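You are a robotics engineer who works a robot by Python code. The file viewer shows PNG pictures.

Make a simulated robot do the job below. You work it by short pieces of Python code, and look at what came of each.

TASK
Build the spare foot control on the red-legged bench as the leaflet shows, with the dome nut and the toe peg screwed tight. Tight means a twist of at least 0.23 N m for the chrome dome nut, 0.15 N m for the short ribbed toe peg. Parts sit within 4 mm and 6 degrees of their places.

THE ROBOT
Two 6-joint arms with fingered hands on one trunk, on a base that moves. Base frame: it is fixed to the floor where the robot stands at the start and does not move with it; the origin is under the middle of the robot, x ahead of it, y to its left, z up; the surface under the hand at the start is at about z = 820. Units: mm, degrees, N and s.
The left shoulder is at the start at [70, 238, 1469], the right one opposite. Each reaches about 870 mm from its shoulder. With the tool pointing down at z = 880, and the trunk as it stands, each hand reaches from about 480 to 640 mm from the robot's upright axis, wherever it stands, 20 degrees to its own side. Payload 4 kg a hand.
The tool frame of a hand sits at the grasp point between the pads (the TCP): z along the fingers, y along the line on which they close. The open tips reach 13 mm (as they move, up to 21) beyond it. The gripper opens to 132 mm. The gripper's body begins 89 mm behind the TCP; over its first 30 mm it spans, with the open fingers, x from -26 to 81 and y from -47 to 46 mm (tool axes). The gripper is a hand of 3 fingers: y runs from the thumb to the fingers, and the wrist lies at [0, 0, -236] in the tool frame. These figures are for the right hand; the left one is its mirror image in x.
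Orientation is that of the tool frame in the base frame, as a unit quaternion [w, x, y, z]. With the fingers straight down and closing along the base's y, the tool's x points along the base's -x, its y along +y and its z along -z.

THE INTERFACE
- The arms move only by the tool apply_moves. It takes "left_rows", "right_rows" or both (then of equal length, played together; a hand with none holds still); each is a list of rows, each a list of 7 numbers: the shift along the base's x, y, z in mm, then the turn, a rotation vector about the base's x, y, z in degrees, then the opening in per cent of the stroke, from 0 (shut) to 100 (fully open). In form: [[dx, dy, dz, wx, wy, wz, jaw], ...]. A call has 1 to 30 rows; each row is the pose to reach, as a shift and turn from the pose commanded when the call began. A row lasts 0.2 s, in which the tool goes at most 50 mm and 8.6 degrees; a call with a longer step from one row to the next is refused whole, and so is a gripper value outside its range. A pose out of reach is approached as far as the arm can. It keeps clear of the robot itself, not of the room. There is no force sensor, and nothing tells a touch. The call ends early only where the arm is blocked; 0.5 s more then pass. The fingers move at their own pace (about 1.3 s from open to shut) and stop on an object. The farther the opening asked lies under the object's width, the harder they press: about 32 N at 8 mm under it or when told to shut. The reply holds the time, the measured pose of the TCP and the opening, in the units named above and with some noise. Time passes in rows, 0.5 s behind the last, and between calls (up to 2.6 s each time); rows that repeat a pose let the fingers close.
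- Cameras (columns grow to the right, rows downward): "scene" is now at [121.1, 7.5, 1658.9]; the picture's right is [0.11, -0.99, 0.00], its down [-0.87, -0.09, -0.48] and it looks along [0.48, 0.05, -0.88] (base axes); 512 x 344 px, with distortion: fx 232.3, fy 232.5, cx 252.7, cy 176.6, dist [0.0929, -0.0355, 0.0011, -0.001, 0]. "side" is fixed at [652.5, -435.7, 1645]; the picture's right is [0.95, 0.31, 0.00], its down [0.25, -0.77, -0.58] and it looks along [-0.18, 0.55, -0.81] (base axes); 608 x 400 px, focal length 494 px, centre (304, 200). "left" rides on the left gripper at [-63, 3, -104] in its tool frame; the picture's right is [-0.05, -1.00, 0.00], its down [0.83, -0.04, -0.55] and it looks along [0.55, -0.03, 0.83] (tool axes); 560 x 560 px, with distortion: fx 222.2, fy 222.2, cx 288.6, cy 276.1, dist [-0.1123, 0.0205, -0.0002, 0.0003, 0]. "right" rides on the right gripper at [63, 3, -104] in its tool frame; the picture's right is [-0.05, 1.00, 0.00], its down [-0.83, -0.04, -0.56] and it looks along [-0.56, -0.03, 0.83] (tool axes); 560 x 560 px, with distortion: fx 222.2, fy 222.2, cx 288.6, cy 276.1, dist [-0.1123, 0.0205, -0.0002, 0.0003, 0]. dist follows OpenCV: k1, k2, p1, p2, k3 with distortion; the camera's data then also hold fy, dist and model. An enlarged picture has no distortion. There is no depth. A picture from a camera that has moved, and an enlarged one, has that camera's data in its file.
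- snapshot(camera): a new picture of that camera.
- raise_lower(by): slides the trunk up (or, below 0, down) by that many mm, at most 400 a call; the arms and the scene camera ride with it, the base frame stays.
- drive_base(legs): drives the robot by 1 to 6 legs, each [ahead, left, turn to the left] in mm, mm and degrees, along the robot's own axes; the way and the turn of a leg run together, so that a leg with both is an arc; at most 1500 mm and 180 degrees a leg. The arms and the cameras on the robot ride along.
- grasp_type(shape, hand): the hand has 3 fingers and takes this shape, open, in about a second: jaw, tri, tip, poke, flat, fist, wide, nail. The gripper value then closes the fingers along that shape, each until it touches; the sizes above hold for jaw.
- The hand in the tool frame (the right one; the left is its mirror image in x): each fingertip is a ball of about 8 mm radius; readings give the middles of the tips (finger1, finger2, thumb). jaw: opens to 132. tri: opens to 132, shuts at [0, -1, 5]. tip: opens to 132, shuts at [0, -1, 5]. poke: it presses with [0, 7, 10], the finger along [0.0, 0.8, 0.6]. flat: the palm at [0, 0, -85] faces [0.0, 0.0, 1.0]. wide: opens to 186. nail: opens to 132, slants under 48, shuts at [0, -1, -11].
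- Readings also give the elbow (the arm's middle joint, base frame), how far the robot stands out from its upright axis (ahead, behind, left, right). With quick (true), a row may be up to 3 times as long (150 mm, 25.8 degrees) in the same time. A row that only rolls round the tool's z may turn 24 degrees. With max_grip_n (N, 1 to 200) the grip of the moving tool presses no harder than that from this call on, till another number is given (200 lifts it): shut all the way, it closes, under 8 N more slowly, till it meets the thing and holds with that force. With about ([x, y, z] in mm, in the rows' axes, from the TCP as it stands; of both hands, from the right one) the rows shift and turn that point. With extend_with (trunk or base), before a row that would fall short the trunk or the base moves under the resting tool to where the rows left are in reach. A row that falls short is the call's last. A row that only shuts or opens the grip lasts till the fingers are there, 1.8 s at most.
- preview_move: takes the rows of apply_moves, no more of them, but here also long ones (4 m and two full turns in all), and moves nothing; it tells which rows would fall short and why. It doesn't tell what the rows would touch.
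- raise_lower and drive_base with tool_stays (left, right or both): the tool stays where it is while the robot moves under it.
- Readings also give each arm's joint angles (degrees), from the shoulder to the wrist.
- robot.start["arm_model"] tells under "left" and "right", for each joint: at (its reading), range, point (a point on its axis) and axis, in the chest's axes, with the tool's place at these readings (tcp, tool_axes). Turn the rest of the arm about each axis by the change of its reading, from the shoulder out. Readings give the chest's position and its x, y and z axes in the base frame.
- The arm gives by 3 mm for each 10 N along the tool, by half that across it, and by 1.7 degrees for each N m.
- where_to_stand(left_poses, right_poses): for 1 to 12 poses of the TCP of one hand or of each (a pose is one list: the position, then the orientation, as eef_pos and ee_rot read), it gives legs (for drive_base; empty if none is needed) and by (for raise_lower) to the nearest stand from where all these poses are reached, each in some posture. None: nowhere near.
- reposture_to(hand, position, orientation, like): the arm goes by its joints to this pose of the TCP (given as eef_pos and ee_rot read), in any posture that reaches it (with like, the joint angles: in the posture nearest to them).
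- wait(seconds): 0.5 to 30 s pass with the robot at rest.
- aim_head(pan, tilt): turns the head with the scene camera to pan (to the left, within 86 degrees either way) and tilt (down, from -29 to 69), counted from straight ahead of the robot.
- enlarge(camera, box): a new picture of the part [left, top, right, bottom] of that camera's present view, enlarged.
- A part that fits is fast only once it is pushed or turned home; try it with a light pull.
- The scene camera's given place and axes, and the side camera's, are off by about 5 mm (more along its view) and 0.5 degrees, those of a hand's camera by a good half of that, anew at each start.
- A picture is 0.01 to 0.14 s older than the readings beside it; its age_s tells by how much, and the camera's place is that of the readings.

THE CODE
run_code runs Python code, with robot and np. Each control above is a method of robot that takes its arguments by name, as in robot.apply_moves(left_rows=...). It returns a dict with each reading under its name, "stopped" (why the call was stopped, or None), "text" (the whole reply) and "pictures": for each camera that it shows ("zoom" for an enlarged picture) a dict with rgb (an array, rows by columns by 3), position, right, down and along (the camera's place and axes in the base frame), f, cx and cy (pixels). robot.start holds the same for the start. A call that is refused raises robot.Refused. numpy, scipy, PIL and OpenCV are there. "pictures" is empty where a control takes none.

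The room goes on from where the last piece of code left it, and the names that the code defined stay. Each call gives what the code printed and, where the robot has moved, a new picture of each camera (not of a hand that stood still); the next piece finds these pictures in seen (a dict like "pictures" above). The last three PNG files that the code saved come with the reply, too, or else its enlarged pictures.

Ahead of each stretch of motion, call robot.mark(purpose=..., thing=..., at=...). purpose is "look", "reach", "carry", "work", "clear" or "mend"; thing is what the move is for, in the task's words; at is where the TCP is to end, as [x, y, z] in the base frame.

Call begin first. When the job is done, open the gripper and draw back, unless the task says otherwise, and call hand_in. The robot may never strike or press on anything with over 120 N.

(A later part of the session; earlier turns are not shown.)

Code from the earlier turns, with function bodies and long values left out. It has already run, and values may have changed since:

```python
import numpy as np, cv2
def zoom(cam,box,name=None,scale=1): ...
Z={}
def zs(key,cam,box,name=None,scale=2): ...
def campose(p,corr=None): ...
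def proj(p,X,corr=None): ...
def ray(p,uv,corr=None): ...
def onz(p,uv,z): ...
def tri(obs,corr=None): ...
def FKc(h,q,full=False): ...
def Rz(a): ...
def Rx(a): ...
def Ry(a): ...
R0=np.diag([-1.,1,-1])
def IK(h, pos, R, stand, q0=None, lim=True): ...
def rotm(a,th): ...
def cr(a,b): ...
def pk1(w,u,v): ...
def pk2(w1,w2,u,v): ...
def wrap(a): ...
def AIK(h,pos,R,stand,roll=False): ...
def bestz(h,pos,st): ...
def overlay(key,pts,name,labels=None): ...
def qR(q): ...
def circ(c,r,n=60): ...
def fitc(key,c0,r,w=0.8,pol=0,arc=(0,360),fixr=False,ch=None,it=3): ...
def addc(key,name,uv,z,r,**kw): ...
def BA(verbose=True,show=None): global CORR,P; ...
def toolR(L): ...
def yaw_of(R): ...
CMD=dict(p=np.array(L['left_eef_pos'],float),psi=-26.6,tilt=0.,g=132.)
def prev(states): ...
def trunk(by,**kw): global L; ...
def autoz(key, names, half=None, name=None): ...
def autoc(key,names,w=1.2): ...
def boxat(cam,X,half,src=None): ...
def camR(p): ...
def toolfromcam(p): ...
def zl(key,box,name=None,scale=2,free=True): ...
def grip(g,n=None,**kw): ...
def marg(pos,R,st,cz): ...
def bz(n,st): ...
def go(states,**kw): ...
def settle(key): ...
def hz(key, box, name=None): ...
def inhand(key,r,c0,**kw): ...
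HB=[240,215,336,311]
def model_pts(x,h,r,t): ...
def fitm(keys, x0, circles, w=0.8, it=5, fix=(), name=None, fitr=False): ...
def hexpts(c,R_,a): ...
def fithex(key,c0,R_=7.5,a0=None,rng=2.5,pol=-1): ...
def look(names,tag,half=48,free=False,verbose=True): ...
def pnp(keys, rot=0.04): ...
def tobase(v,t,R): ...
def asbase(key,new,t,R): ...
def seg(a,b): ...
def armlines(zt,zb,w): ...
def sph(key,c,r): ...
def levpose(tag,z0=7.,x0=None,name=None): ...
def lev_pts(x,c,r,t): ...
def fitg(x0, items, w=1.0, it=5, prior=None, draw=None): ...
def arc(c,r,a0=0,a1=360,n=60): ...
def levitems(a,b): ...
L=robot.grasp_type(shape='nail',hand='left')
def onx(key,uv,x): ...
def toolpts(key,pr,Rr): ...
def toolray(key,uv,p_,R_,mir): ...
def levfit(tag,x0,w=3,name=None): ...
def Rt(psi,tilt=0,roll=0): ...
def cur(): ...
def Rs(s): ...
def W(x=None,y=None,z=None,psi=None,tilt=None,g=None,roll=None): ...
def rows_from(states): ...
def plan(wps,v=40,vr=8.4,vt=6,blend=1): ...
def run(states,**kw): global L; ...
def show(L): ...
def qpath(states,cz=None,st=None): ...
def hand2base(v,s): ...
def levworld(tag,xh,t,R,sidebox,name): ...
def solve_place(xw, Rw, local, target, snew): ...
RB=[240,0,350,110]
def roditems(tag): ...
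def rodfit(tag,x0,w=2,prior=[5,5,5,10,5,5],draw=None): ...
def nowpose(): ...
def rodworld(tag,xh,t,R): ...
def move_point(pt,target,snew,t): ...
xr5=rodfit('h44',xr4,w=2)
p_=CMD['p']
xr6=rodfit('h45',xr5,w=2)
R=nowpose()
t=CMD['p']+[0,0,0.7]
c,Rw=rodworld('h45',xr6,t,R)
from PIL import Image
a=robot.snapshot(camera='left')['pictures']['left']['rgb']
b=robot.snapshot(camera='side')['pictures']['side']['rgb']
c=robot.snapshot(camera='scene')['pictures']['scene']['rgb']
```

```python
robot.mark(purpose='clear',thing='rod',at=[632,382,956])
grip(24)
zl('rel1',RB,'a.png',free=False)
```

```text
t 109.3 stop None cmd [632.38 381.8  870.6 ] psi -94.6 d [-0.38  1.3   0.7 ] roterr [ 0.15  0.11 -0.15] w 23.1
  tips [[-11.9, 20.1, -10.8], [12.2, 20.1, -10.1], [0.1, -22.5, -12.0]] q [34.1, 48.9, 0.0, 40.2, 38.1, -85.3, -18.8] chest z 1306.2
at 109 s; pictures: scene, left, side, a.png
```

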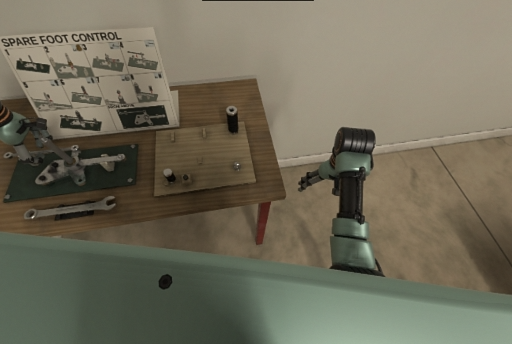

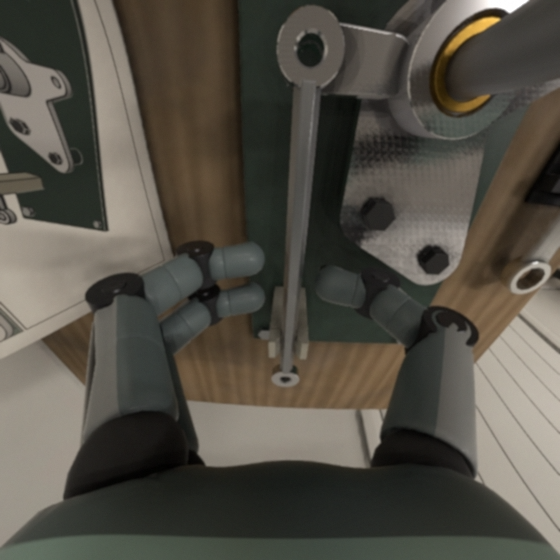

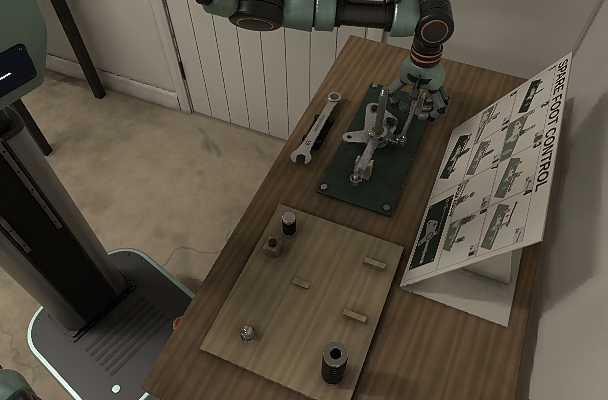

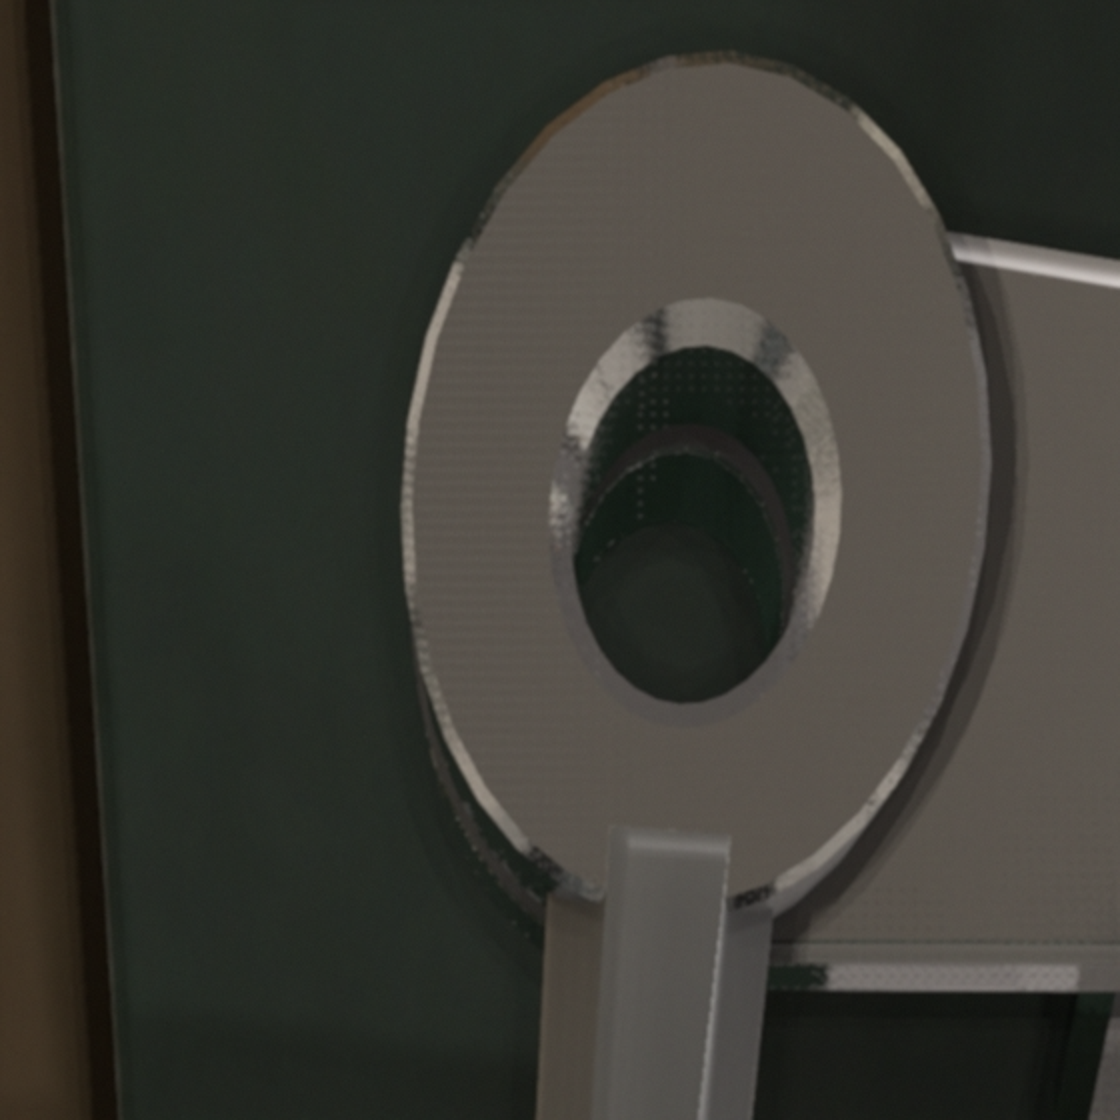

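```python
keys=look(['bNL','bFL'],'p9',half=40) if False else None
p=Z['rel1']
c0=onz(p,(696,512),883.3); print(c0)
x,e=fitm('rel1',[*c0,0,0],[(0,5.2,0,360,0),(-1,4.25,0,360,0)],w=0.8,fix=(2,3,4),name='a.png'); print(x,e)
c1=onz(p,(685,612),874.0); print(c1)
for zz in (874.7,873.7):
    print(fitc('rel1',[*x[:2],zz],4.25,w=0.6,arc=(-160,-30),fixr=True))
# path check
save=dict(CMD); CMD['p']=CMD['p']+[0,0,85]
for wps in ([W(632,372,1018),W(600,280,1020),W(455,-5,925,-108,0,30,2)],[W(660,350,965),W(655,250,965),W(455,-5,925,-108,0,30,2)]):
    st=plan(wps,v=45,blend=2); q=qpath(st,1391); print(np.round(np.c_[st[:,:4],q],0))
CMD.update(save)
```

```text
[621.44 295.8  883.3 ]
[621.48 296.09 883.3    0.     0.  ] 0.12169334343231984
[621.17 296.15 874.  ]
(array([621.64, 296.33, 874.7 ]), 4.25, 0.02060692075554357)
(array([621.57, 296.05, 873.7 ]), 4.25, 0.017865838860117077)
[[ 632.  380.  968.  -95.   36.   49.    0.   40.   37.  -86.  -19.   15.]
 [ 631.  371.  995.  -95.   33.   51.    0.   48.   40.  -91.  -15.   23.]
 [ 622.  345. 1016.  -95.   27.   53.    0.   59.   45.  -96.   -8.   19.]
 [ 608.  305. 1019.  -95.   22.   53.    0.   71.   48.  -98.    1.   17.]
 [ 591.  264. 1013.  -96.   17.   51.    0.   80.   48. -100.    7.   15.]
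 [ 572.  225. 1002.  -97.   14.   49.    0.   87.   47. -101.   12.   14.]
 [ 553.  187.  989.  -99.   11.   44.    0.   93.   44. -102.   14.   13.]
 [ 533.  149.  976. -101.    9.   38.    0.   98.   39. -104.   15.   11.]
 [ 514.  110.  963. -103.    8.   31.    0.  102.   32. -107.   15.    8.]
 [ 494.   72.  951. -104.    7.   23.    0.  104.   24. -109.   12.    6.]
 [ 475.   33.  938. -106.    6.   14.    0.  106.   14. -110.    9.    5.]
 [ 460.    5.  928. -108.    5.    7.    0.  106.    7. -109.    6.    6.]
 [ 455.   -5.  925. -108.    5.    5.    0.  106.    5. -109.    5.    6.]]
[[ 640.  373.  958.  -95.   39.   47.    0.   35.   34.  -84.  -21.   10.]
 [ 651.  348.  962.  -95.   41.   45.    0.   36.   32.  -86.  -18.   11.]
 [ 658.  309.  965.  -95.   39.   42.    0.   42.   30.  -89.  -13.   17.]
 [ 653.  267.  964.  -95.   35.   39.    0.   52.   31.  -92.   -7.   23.]
 [ 637.  229.  961.  -96.   30.   37.    0.   62.   31.  -95.   -1.   20.]
 [ 612.  195.  956.  -97.   24.   36.    0.   72.   32.  -98.    3.   17.]
 [ 586.  162.  951.  -99.   19.   34.    0.   81.   32. -100.    7.   15.]
 [ 559.  128.  946. -101.   15.   30.    0.   89.   29. -102.    9.   13.]
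 [ 533.   94.  941. -103.   12.   25.    0.   95.   25. -105.   10.   10.]
 [ 507.   61.  935. -105.    9.   20.    0.   99.   20. -107.   10.    8.]
 [ 480.   27.  930. -106.    7.   12.    0.  103.   13. -108.    8.    7.]
 [ 462.    4.  926. -108.    5.    7.    0.  105.    7. -109.    6.    6.]
 [ 455.   -5.  925. -108.    5.    5.    0.  106.    5. -109.    5.    6.]]
at 109 s; pictures: a.png
```

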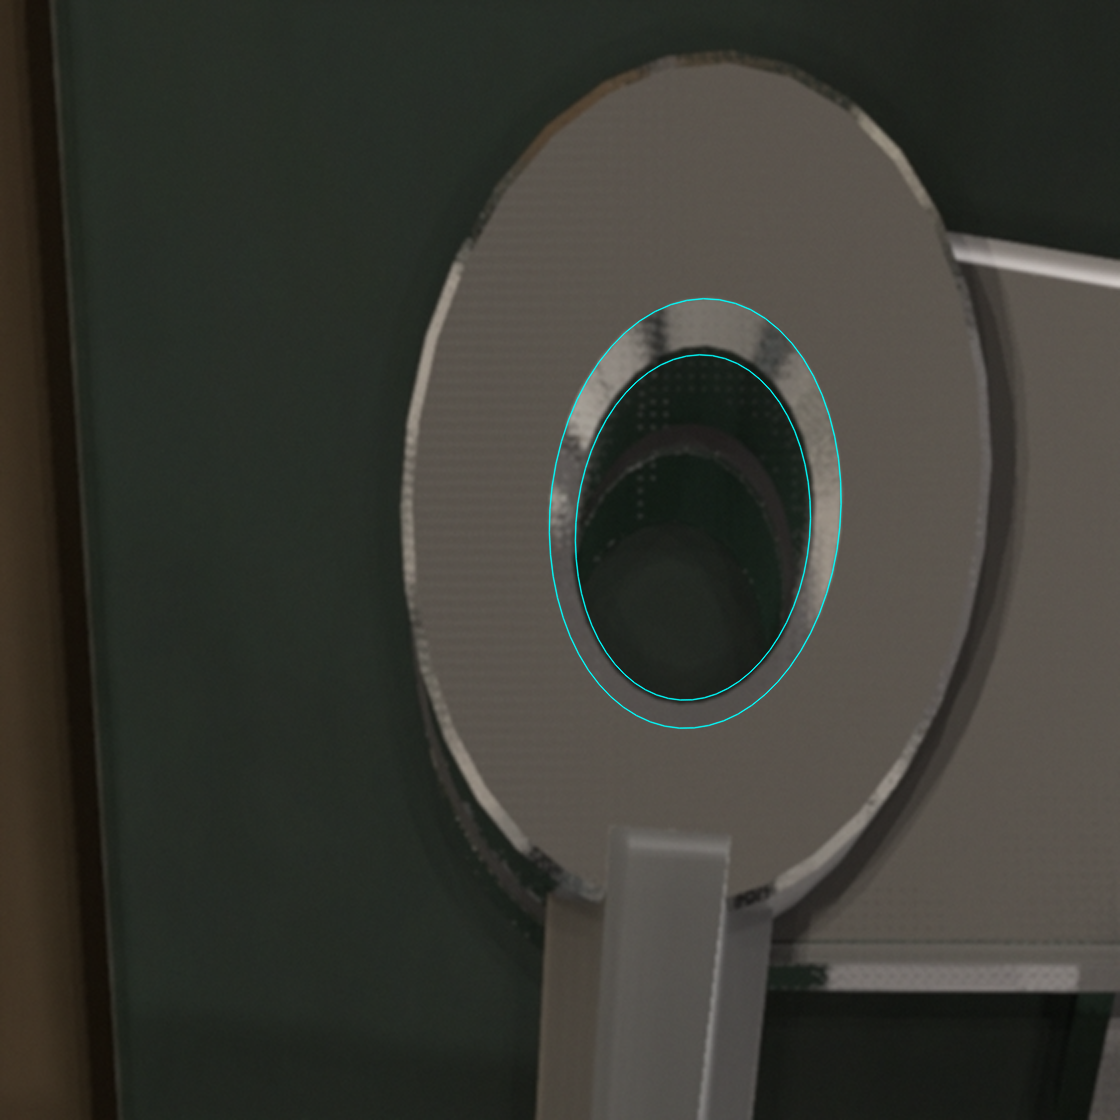

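```python
trunk(85)
robot.mark(purpose='reach',thing='pin',at=[448,-14,852])
st=plan([W(632,372,1018),W(600,280,1020),W(470,20,925,-104,0,26,2),W(446,-13,893,-105,0,26,2)],v=[45,45,45,25],blend=2)
print(np.round(np.c_[st[:,:4],qpath(st)],0))
go(st)
```

```text
t 110.9 stop None cmd [632.38 381.8  955.6 ] psi -94.6 d [-0.58  0.5   0.2 ] roterr [ 0.15  0.11 -0.15] w 23.2
  tips [[-11.9, 20.1, -10.8], [12.2, 20.1, -10.1], [0.1, -22.5, -12.0]] q [34.1, 49.0, 0.0, 40.6, 38.2, -85.7, -18.7] chest z 1390.0
[[ 632.  380.  967.  -95.   36.   49.    0.   40.   37.  -87.  -19.   15.]
 [ 631.  372.  993.  -95.   33.   51.    0.   47.   40.  -91.  -15.   22.]
 [ 624.  348. 1015.  -95.   28.   53.    0.   58.   44.  -96.   -8.   19.]
 [ 610.  311. 1019.  -95.   23.   53.    0.   69.   47.  -98.   -0.   17.]
 [ 595.  271. 1014.  -95.   18.   52.    0.   78.   48.  -99.    6.   16.]
 [ 577.  234. 1003.  -96.   14.   49.    0.   85.   47. -100.   11.   15.]
 [ 559.  197.  990.  -98.   12.   45.    0.   91.   45. -102.   14.   13.]
 [ 540.  160.  976.  -99.   10.   40.    0.   96.   40. -103.   16.   12.]
 [ 522.  123.  963. -100.    9.   33.    0.  100.   34. -105.   16.   10.]
 [ 503.   87.  949. -102.    8.   26.    0.  103.   26. -107.   15.    8.]
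 [ 485.   50.  936. -103.    6.   18.    0.  104.   18. -108.   13.    7.]
 [ 469.   21.  922. -104.    5.   11.    0.  104.   11. -108.   10.    7.]
 [ 457.    2.  907. -105.    4.    6.    0.  104.    6. -106.    8.    9.]
 [ 449.   -9.  897. -105.    3.    3.    0.  103.    3. -104.    7.   11.]
 [ 446.  -13.  893. -105.    3.    2.    0.  103.    2. -104.    7.   11.]]
t 114.8 stop None cmd [446. -13. 893.] psi -105.0 d [ 0.1  1.8 -0.3] roterr [0.26 0.   0.05] w 24.6
  tips [[-11.9, 21.2, -11.3], [12.5, 21.3, -10.0], [0.1, -22.5, -12.0]] q [2.3, 1.6, 0.0, 104.0, 1.3, -104.3, 6.4] chest z 1390.1
at 115 s; pictures: scene, right, left, side
```

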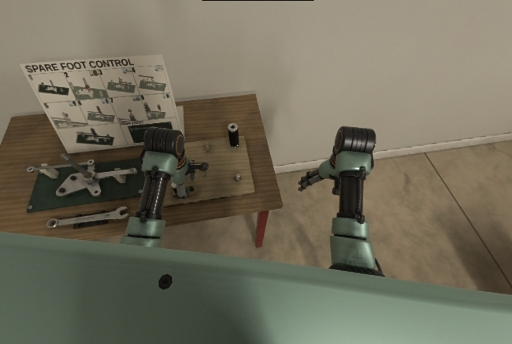

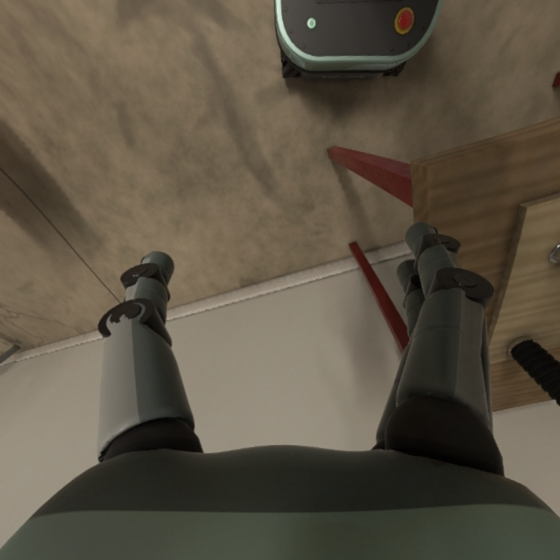

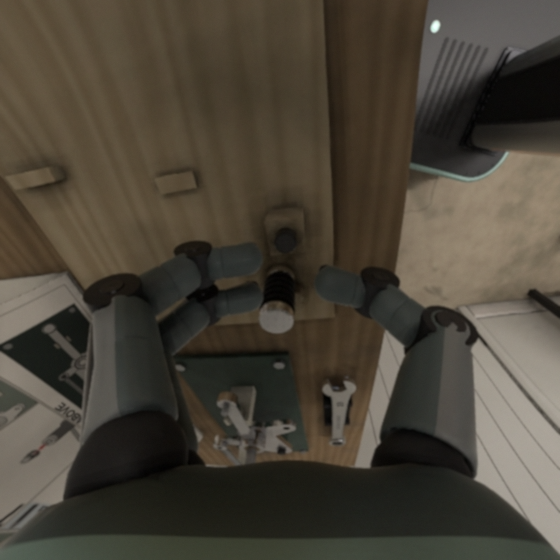

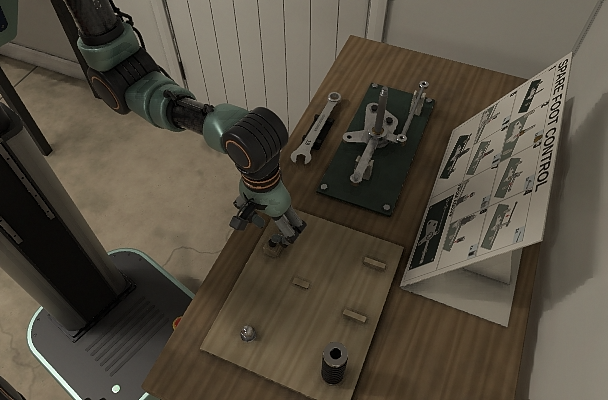

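```python
src=robot.snapshot(camera='left')['pictures']['left']
zl('pin1',boxat('left',P['pin'],47,src),'a.png',free=False)
zl('toe1',boxat('left',P['toe']-[0,0,15],47,src),'b.png',free=False)
zs('pinS','side',boxat('side',P['pin']+[0,15,0],50),'c.png')
print(Z['pin1']['tcp'],proj(Z['pin1'],P['pin']))
```

```text
[445.52 -11.24 893.24] [577.19 571.73]
at 115 s; pictures: a.png, b.png, c.png
```

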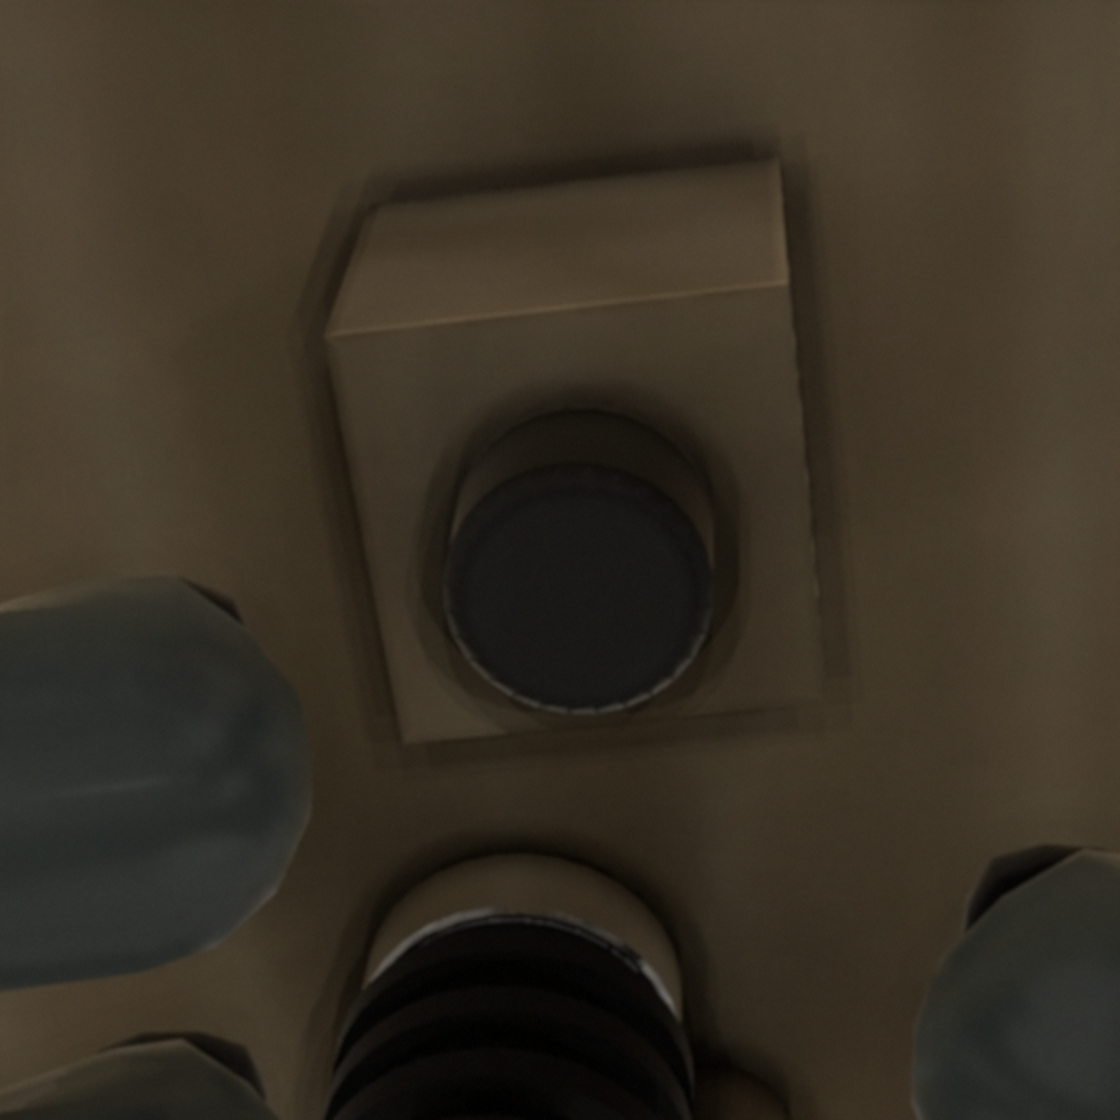

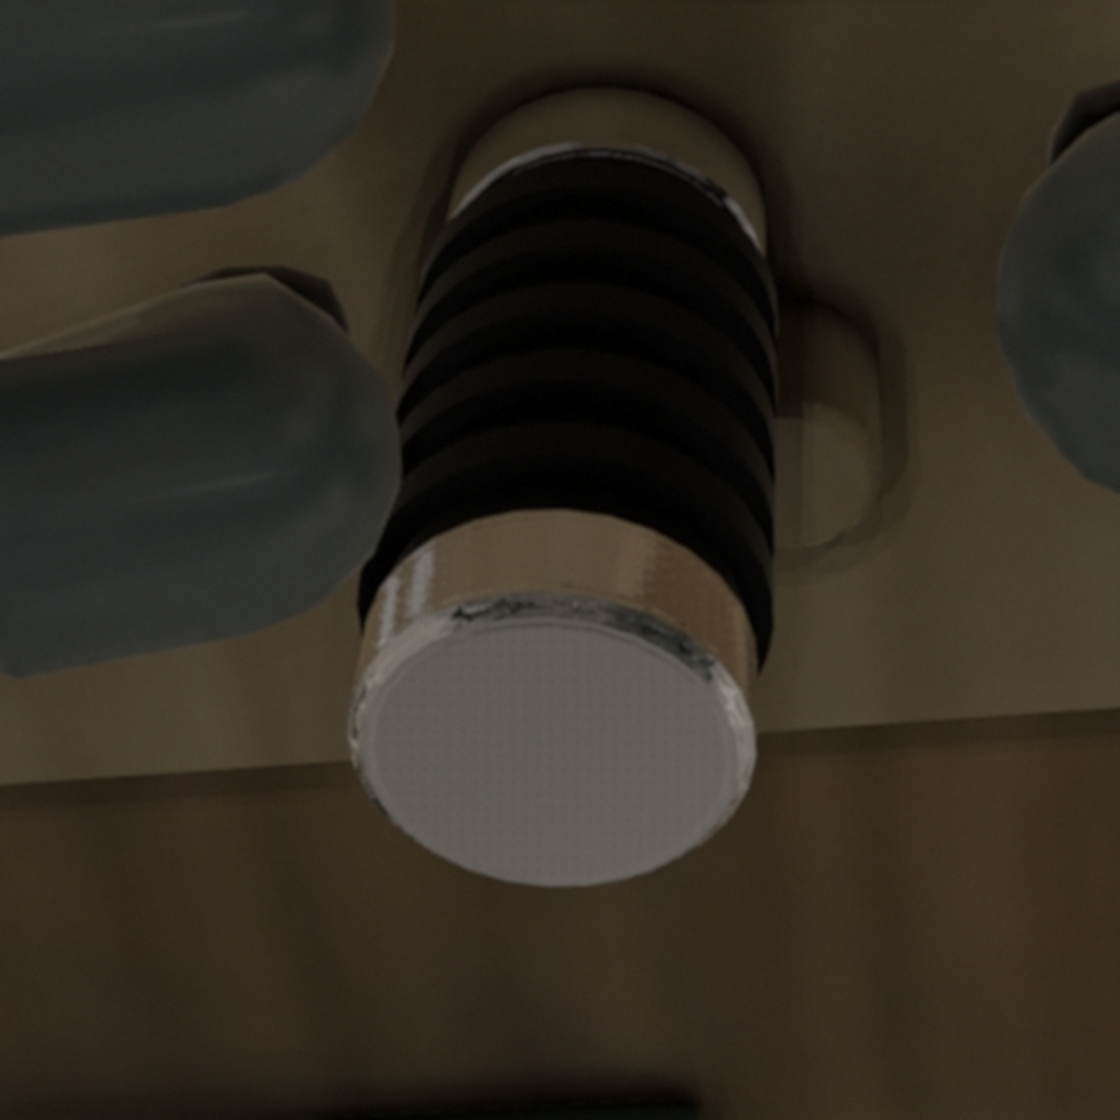

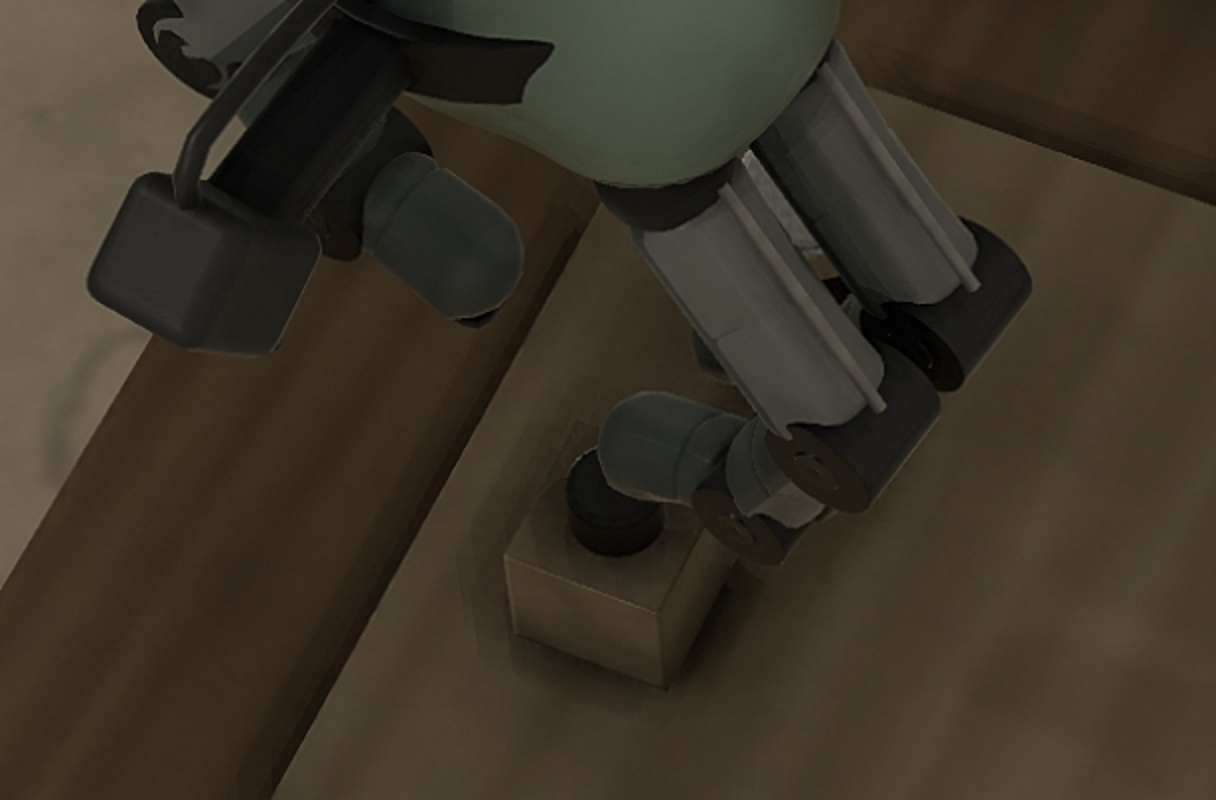

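```python
p=Z['pin1']
for zz in (863,865,867):
    c0=onz(p,(579,588),zz); print(fitc('pin1',c0,7.0,w=0.8))
for zz in (853,855,857):
    cs=np.array([onz(p,u,zz) for u in [(329,336),(787,283),(820,697),(404,743)]]); print(zz,cs.mean(0),np.linalg.norm(cs-np.roll(cs,1,0),axis=1))
print([onz(p,u,832) for u in [(373,208),(778,159)]],[onz(p,u,856) for u in [(329,336),(787,283)]],[onz(p,u,854) for u in [(329,336),(787,283)]])
c,r,e=fitc('pin1',onz(p,(579,588),865.2),7.0,w=0.8)
overlay('pin1',[circ(c,r),circ(c-[0,0,8],r),circ(c-[0,0,10],r)],'a.png')
p=Z['toe1']; print(fitc('toe1',onz(p,(553,745),887.4),11,w=1))
```

```text
(array([448.3 , -11.57, 863.  ]), np.float64(7.549894252880321), 0.02561300219986643)
(array([448.01, -12.47, 865.  ]), np.float64(7.4355462005464315), 0.024780881293855306)
(array([447.72, -13.38, 867.  ]), np.float64(7.322696687664623), 0.024942158366868618)
853 [448.5  -11.06 853.  ] [26.48 26.21 26.18 26.14]
855 [448.23 -11.9  855.  ] [26.11 25.85 25.81 25.78]
857 [447.96 -12.75 857.  ] [25.74 25.48 25.45 25.41]
[array([459.85, -26.02, 832.  ]), array([434.09, -23.88, 832.  ])] [array([459.64, -26.23, 856.  ]), array([434.07, -24.08, 856.  ])] [array([460.08, -25.58, 854.  ]), array([434.14, -23.41, 854.  ])]
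(array([463.88,  33.91, 887.4 ]), np.float64(11.72947602682921), 0.11948284308423567)
at 115 s; pictures: a.png
```

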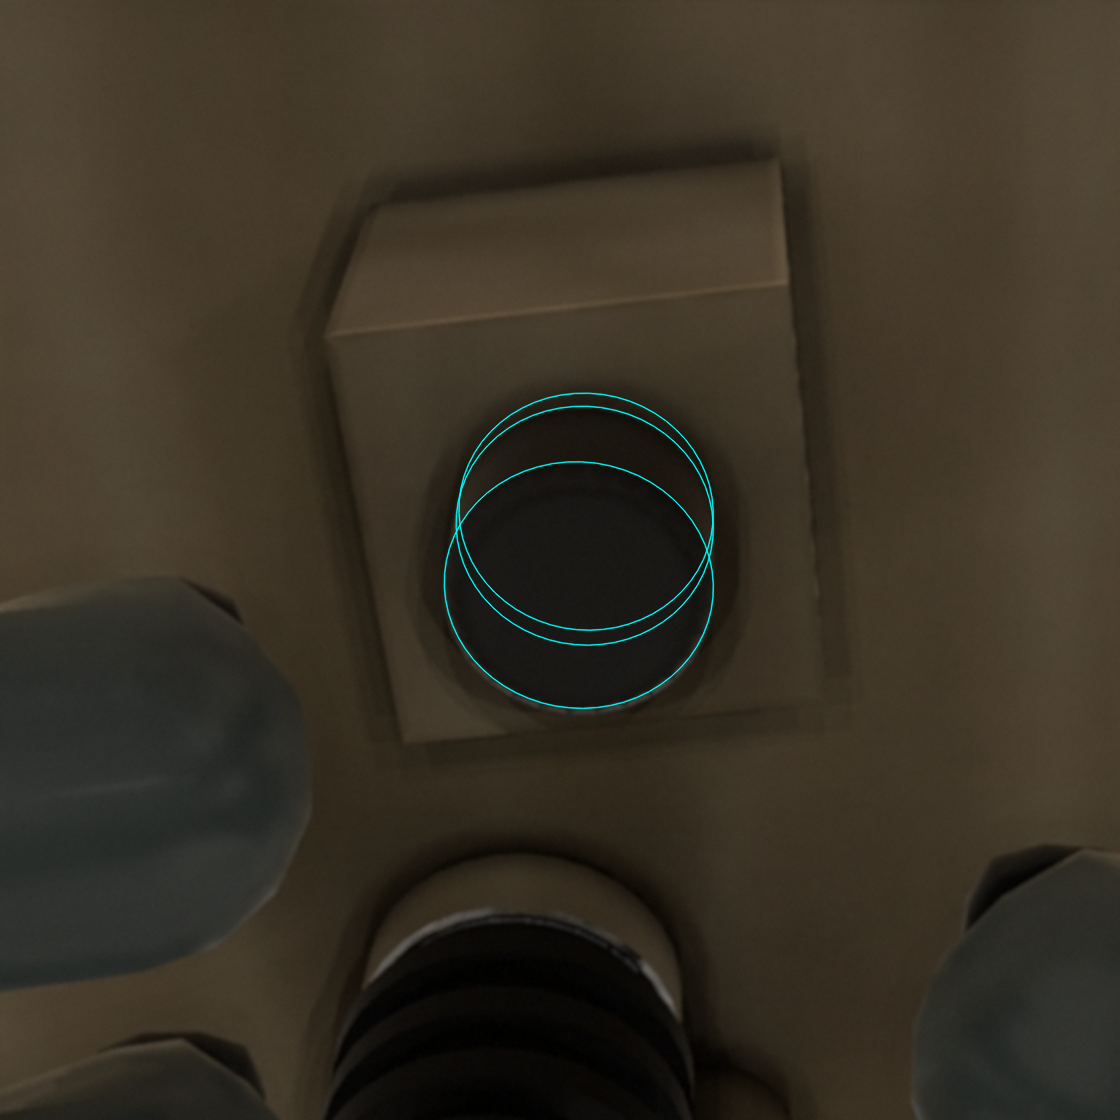

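```python
pin=np.array([448.0,-13.2,864.3]); P['pin']=pin
s=np.array([0,0,0,-105,0,18,2.]); off=Rs(s)@R0@np.array([0,2.6,0]); print(off)
t=pin-off
st=plan([W(t[0],t[1],870,g=19),W(t[0],t[1],857.5,g=18)],v=[12,6],blend=1); print(np.round(st,1))
go(st,max_grip_n=200)
p=hz('pin2',HB,'a.png')
```

```text
[ 2.51 -0.67  0.09]
[[ 445.9  -12.9  888.7 -105.     0.    24.7    2. ]
 [ 445.7  -12.7  879.  -105.     0.    21.7    2. ]
 [ 445.5  -12.6  870.1 -105.     0.    19.3    2. ]
 [ 445.5  -12.5  864.5 -105.     0.    18.6    2. ]
 [ 445.5  -12.5  859.6 -105.     0.    18.2    2. ]
 [ 445.5  -12.5  857.5 -105.     0.    18.     2. ]]
t 116.4 stop None cmd [445.49 -12.53 857.5 ] psi -105.0 d [-0.39  0.63 -0.2 ] roterr [0.19 0.09 0.05] w 18.0
  tips [[-12.4, 16.5, -11.4], [11.7, 16.7, -9.6], [0.2, -18.2, -11.6]] q [1.3, 1.5, 0.0, 98.6, 1.2, -98.0, 6.3] chest z 1390.1
at 116 s; pictures: scene, left, side, a.png
```

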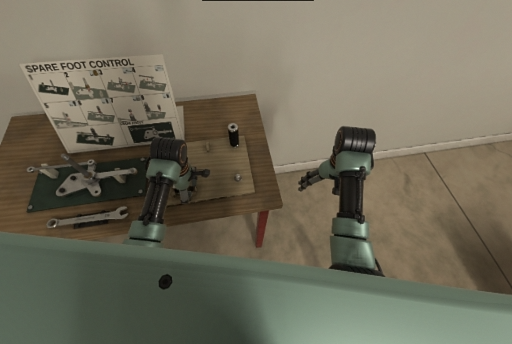

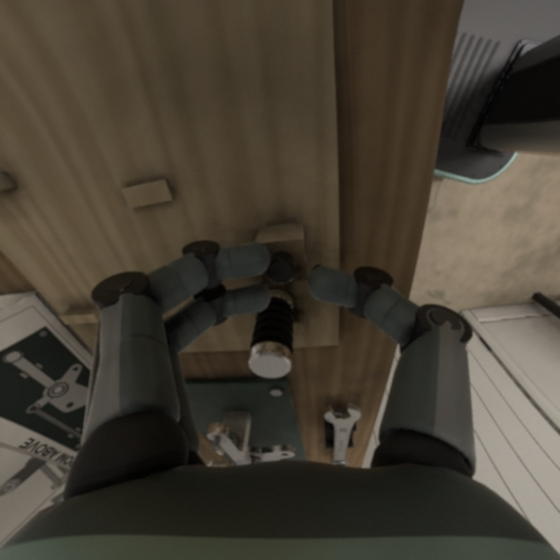

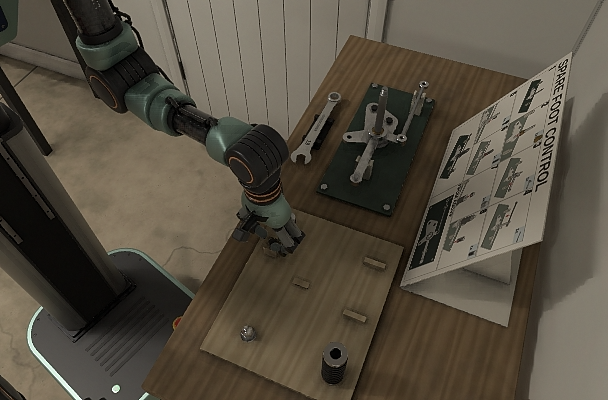

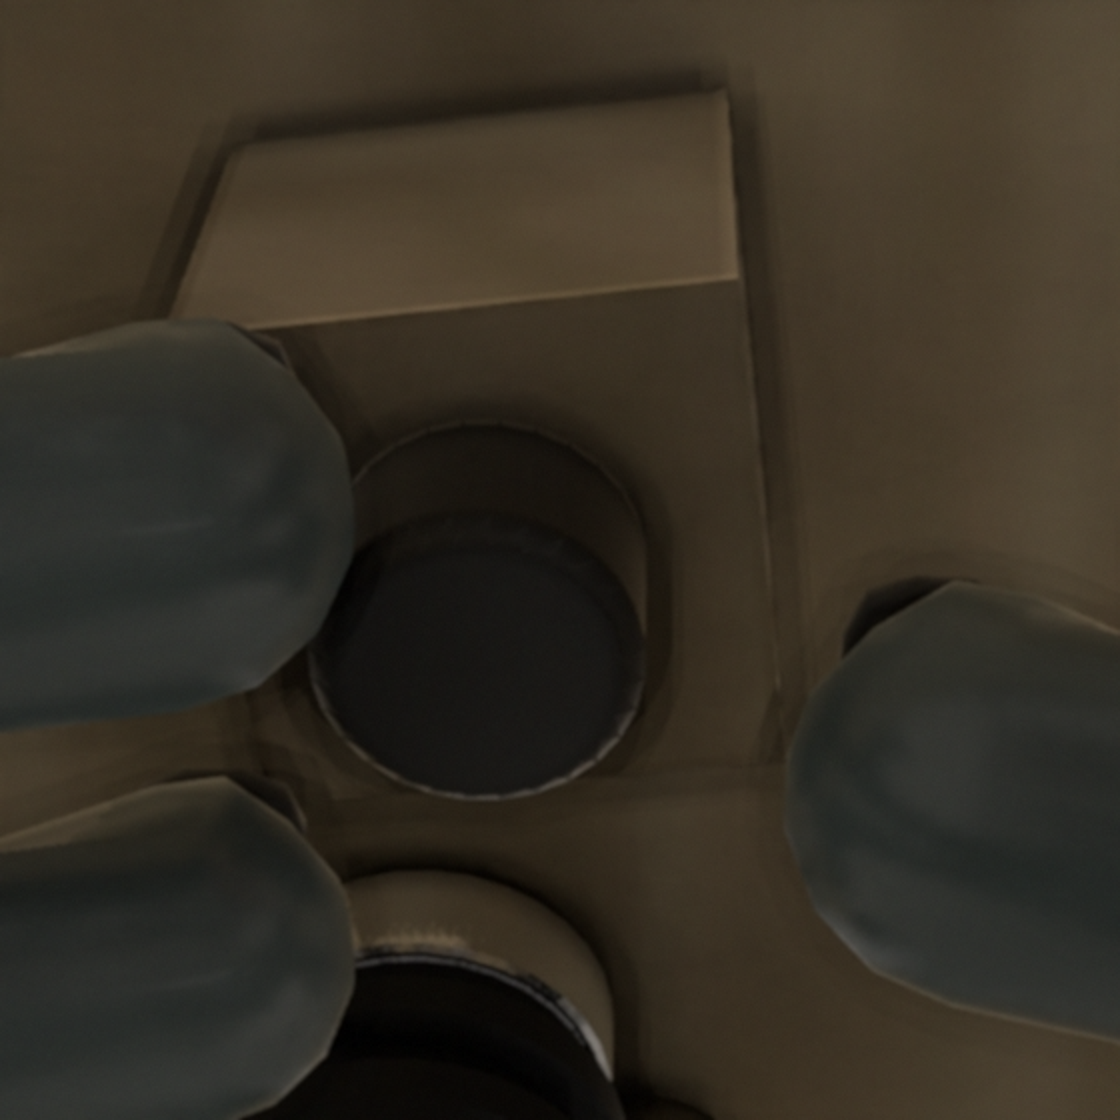

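```python
p=Z['pin2']
for zz in (5,6.8,8.5):
    c,r,e=fitc('pin2',onz(p,(477,655),zz),7.4,w=0.7,arc=(-170,20)); print(c,r,e)
    c,r,e=fitc('pin2',onz(p,(477,655),zz),7.4,w=0.7); print('  ',c,r,e)
for zz in(-4,-2.3,-1):
    print(zz,[onz(p,u,zz) for u in [(738,278),(260,328),(783,762)]],[onz(p,u,zz-23.2) for u in [(725,91),(232,152)]])
tips=np.array(L['left_fingertips']); print([proj(p,R0@t_) for t_ in tips])
c,r,e=fitc('pin2',onz(p,(477,655),6.8),7.4,w=0.7)
overlay('pin2',[circ(c,r),circ(c-[0,0,8],r)]+[R0@t_ for t_ in tips],'a.png')
```

```text
[-0.2   3.82  5.  ] 7.610531690538798 0.07232337815711043
   [-0.2   3.73  5.  ] 7.554188862990851 0.07789575103108079
[0.94 3.8  6.8 ] 7.461670141914209 0.07913583099357135
   [0.95 3.72 6.8 ] 7.4175285895383185 0.07541437944541521
[2.04 3.8  8.5 ] 7.335130159334824 0.0725183669785052
   [2.04 3.72 8.5 ] 7.2864205660784425 0.08150400336177951
-4 [array([14.93, -7.21, -4.  ]), array([11.48, 14.34, -4.  ]), array([-11.48, -11.76,  -4.  ])] [array([ 15.17,  -7.92, -27.2 ]), array([ 10.61,  18.02, -27.2 ])]
-2.3 [array([15.69, -7.04, -2.3 ]), array([12.29, 14.16, -2.3 ]), array([-10.3 , -11.52,  -2.3 ])] [array([ 15.79,  -7.77, -25.5 ]), array([ 11.28,  17.83, -25.5 ])]
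-1 [array([16.27, -6.91, -1.  ]), array([12.91, 14.03, -1.  ]), array([ -9.4 , -11.34,  -1.  ])] [array([ 16.26,  -7.66, -24.2 ]), array([ 11.8 ,  17.69, -24.2 ])]
[array([169.73, 469.85]), array([190.18, 912.17]), array([982.49, 760.24])]
at 116 s; pictures: a.png
```

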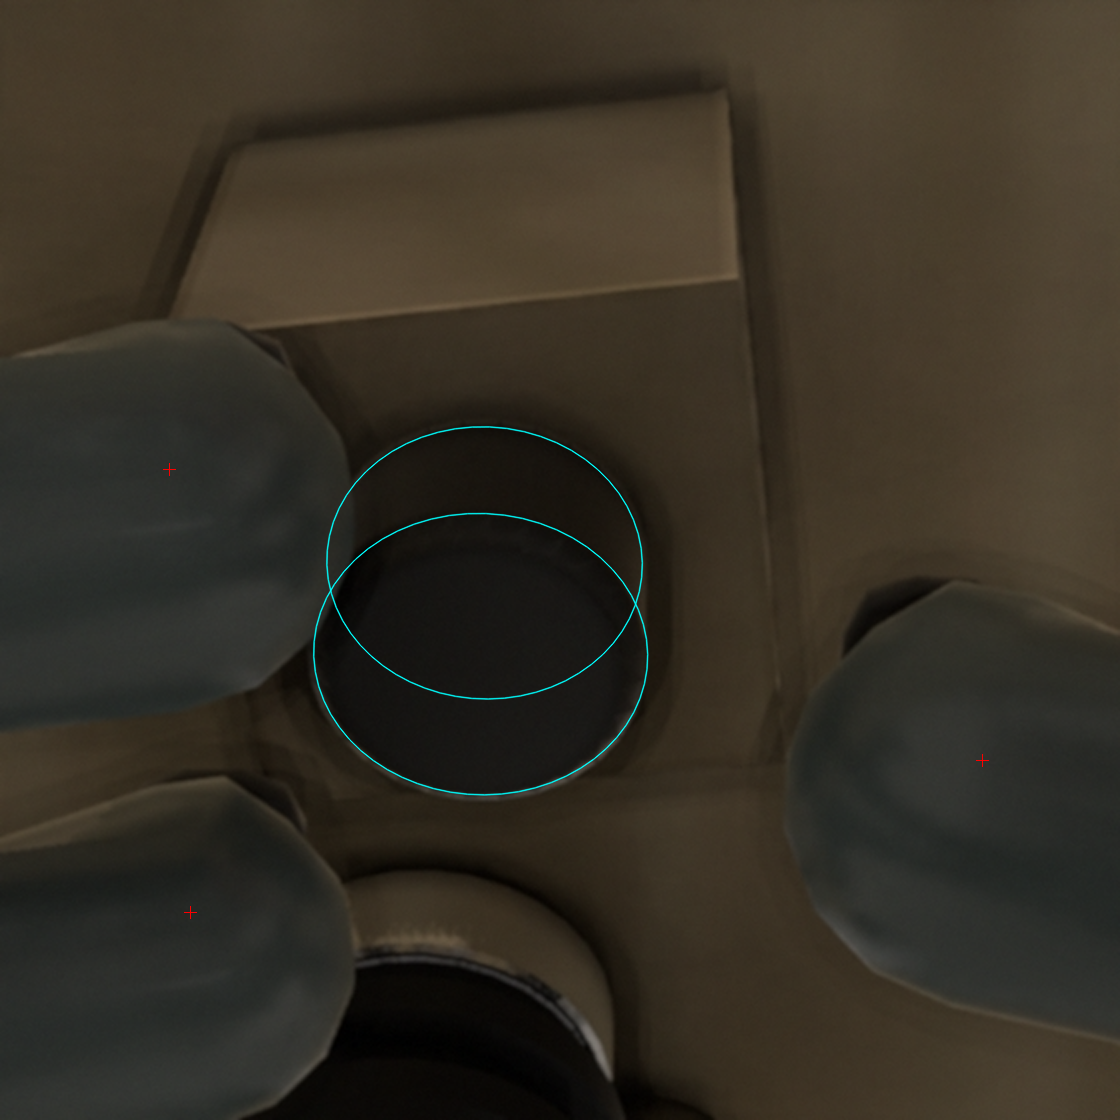

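```python
d=Rs(cur())@R0@np.array([0.4,1.2,0]); t=CMD['p']+d
go(plan([W(t[0],t[1],851.6,g=15)],v=4,blend=0.5))
p=hz('pin3',HB,'a.png')
c,r,e=fitc('pin3',[0,2.6,12.3],7.4,w=1.2,it=4,arc=(-170,20)); print(c,r,e)
tips=np.array(L['left_fingertips'])
overlay('pin3',[circ(c,r),circ(c-[0,0,8],r)]+[R0@t_ for t_ in tips],'a.png')
```

```text
t 117.3 stop None cmd [446.55 -13.22 851.6 ] psi -105.0 d [-0.35  0.92  0.8 ] roterr [0.19 0.09 0.05] w 15.4
  tips [[-11.7, 16.4, -11.6], [11.8, 15.0, -11.5], [0.2, -15.8, -12.0]] q [1.5, 1.5, 0.0, 97.3, 1.2, -96.9, 6.3] chest z 1390.1
[ 0.5   2.45 12.3 ] 7.585820151624783 0.05686213569465676
at 117 s; pictures: scene, left, side, a.png
```

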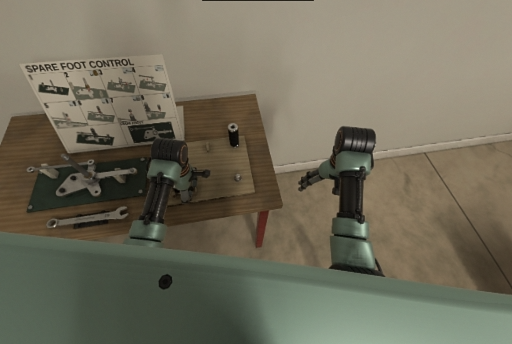

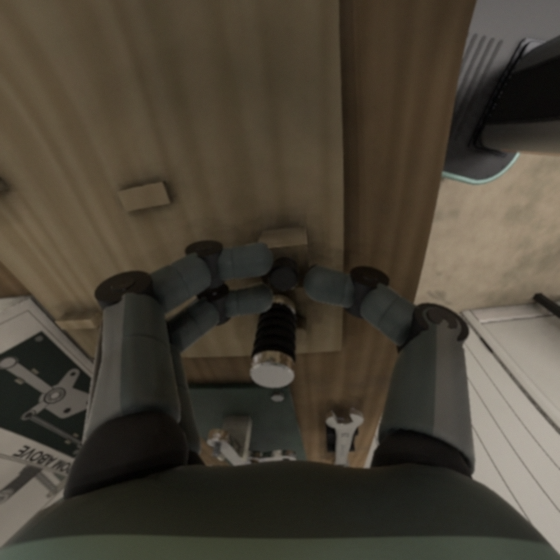

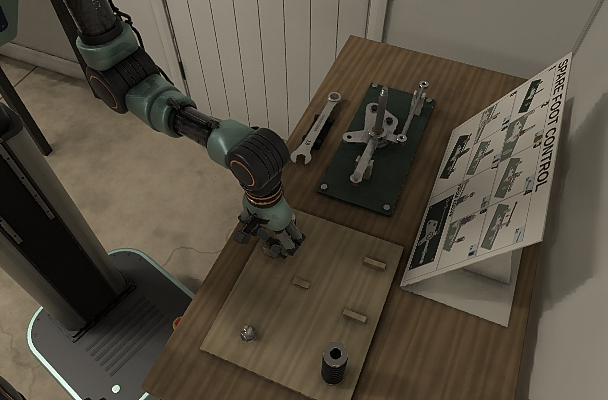

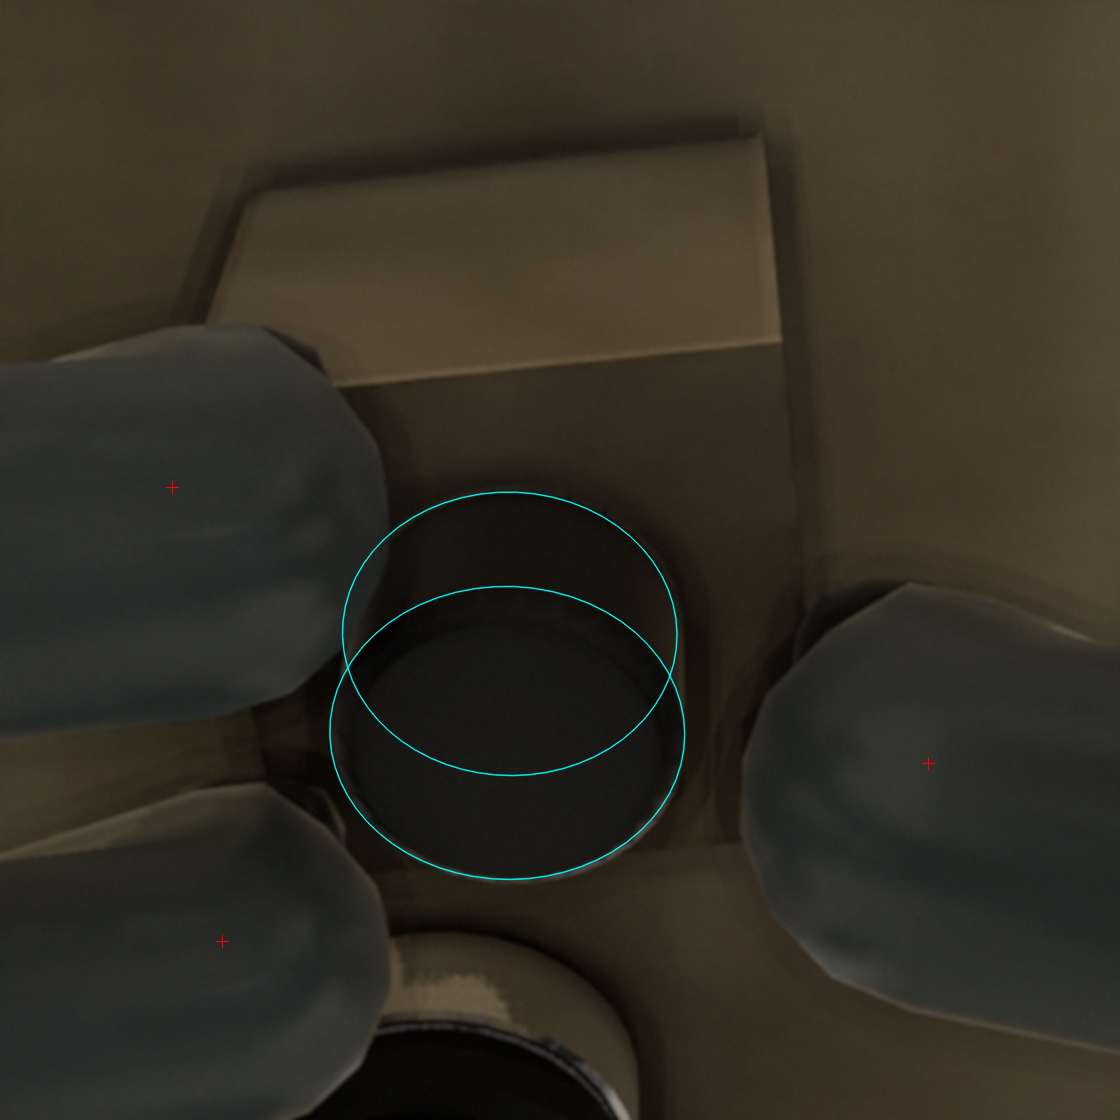

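```python
s=cur(); s[2]=850.9; s[5]=12
s2=s.copy(); s2[5]=0
run([s,s2,s2,s2],max_grip_n=10)
p=hz('pin4',HB,'a.png')
c,r,e=fitc('pin4',[0,2.6,13],7.4,w=1.2,it=4,arc=(-170,20)); print(c,r,e)
```

```text
t 118.8 stop None cmd [446.55 -13.22 850.9 ] psi -105.0 d [-0.05  1.22  0.8 ] roterr [0.19 0.09 0.05] w 6.4
  tips [[-12.8, 11.9, -11.4], [12.4, 9.3, -12.2], [-0.4, -12.1, -13.6]] q [1.5, 1.5, 0.0, 97.2, 1.2, -96.7, 6.3] chest z 1390.1
[-0.21  2.37 13.  ] 7.709063439791919 0.09489217426967805
at 119 s; pictures: scene, left, side, a.png
```

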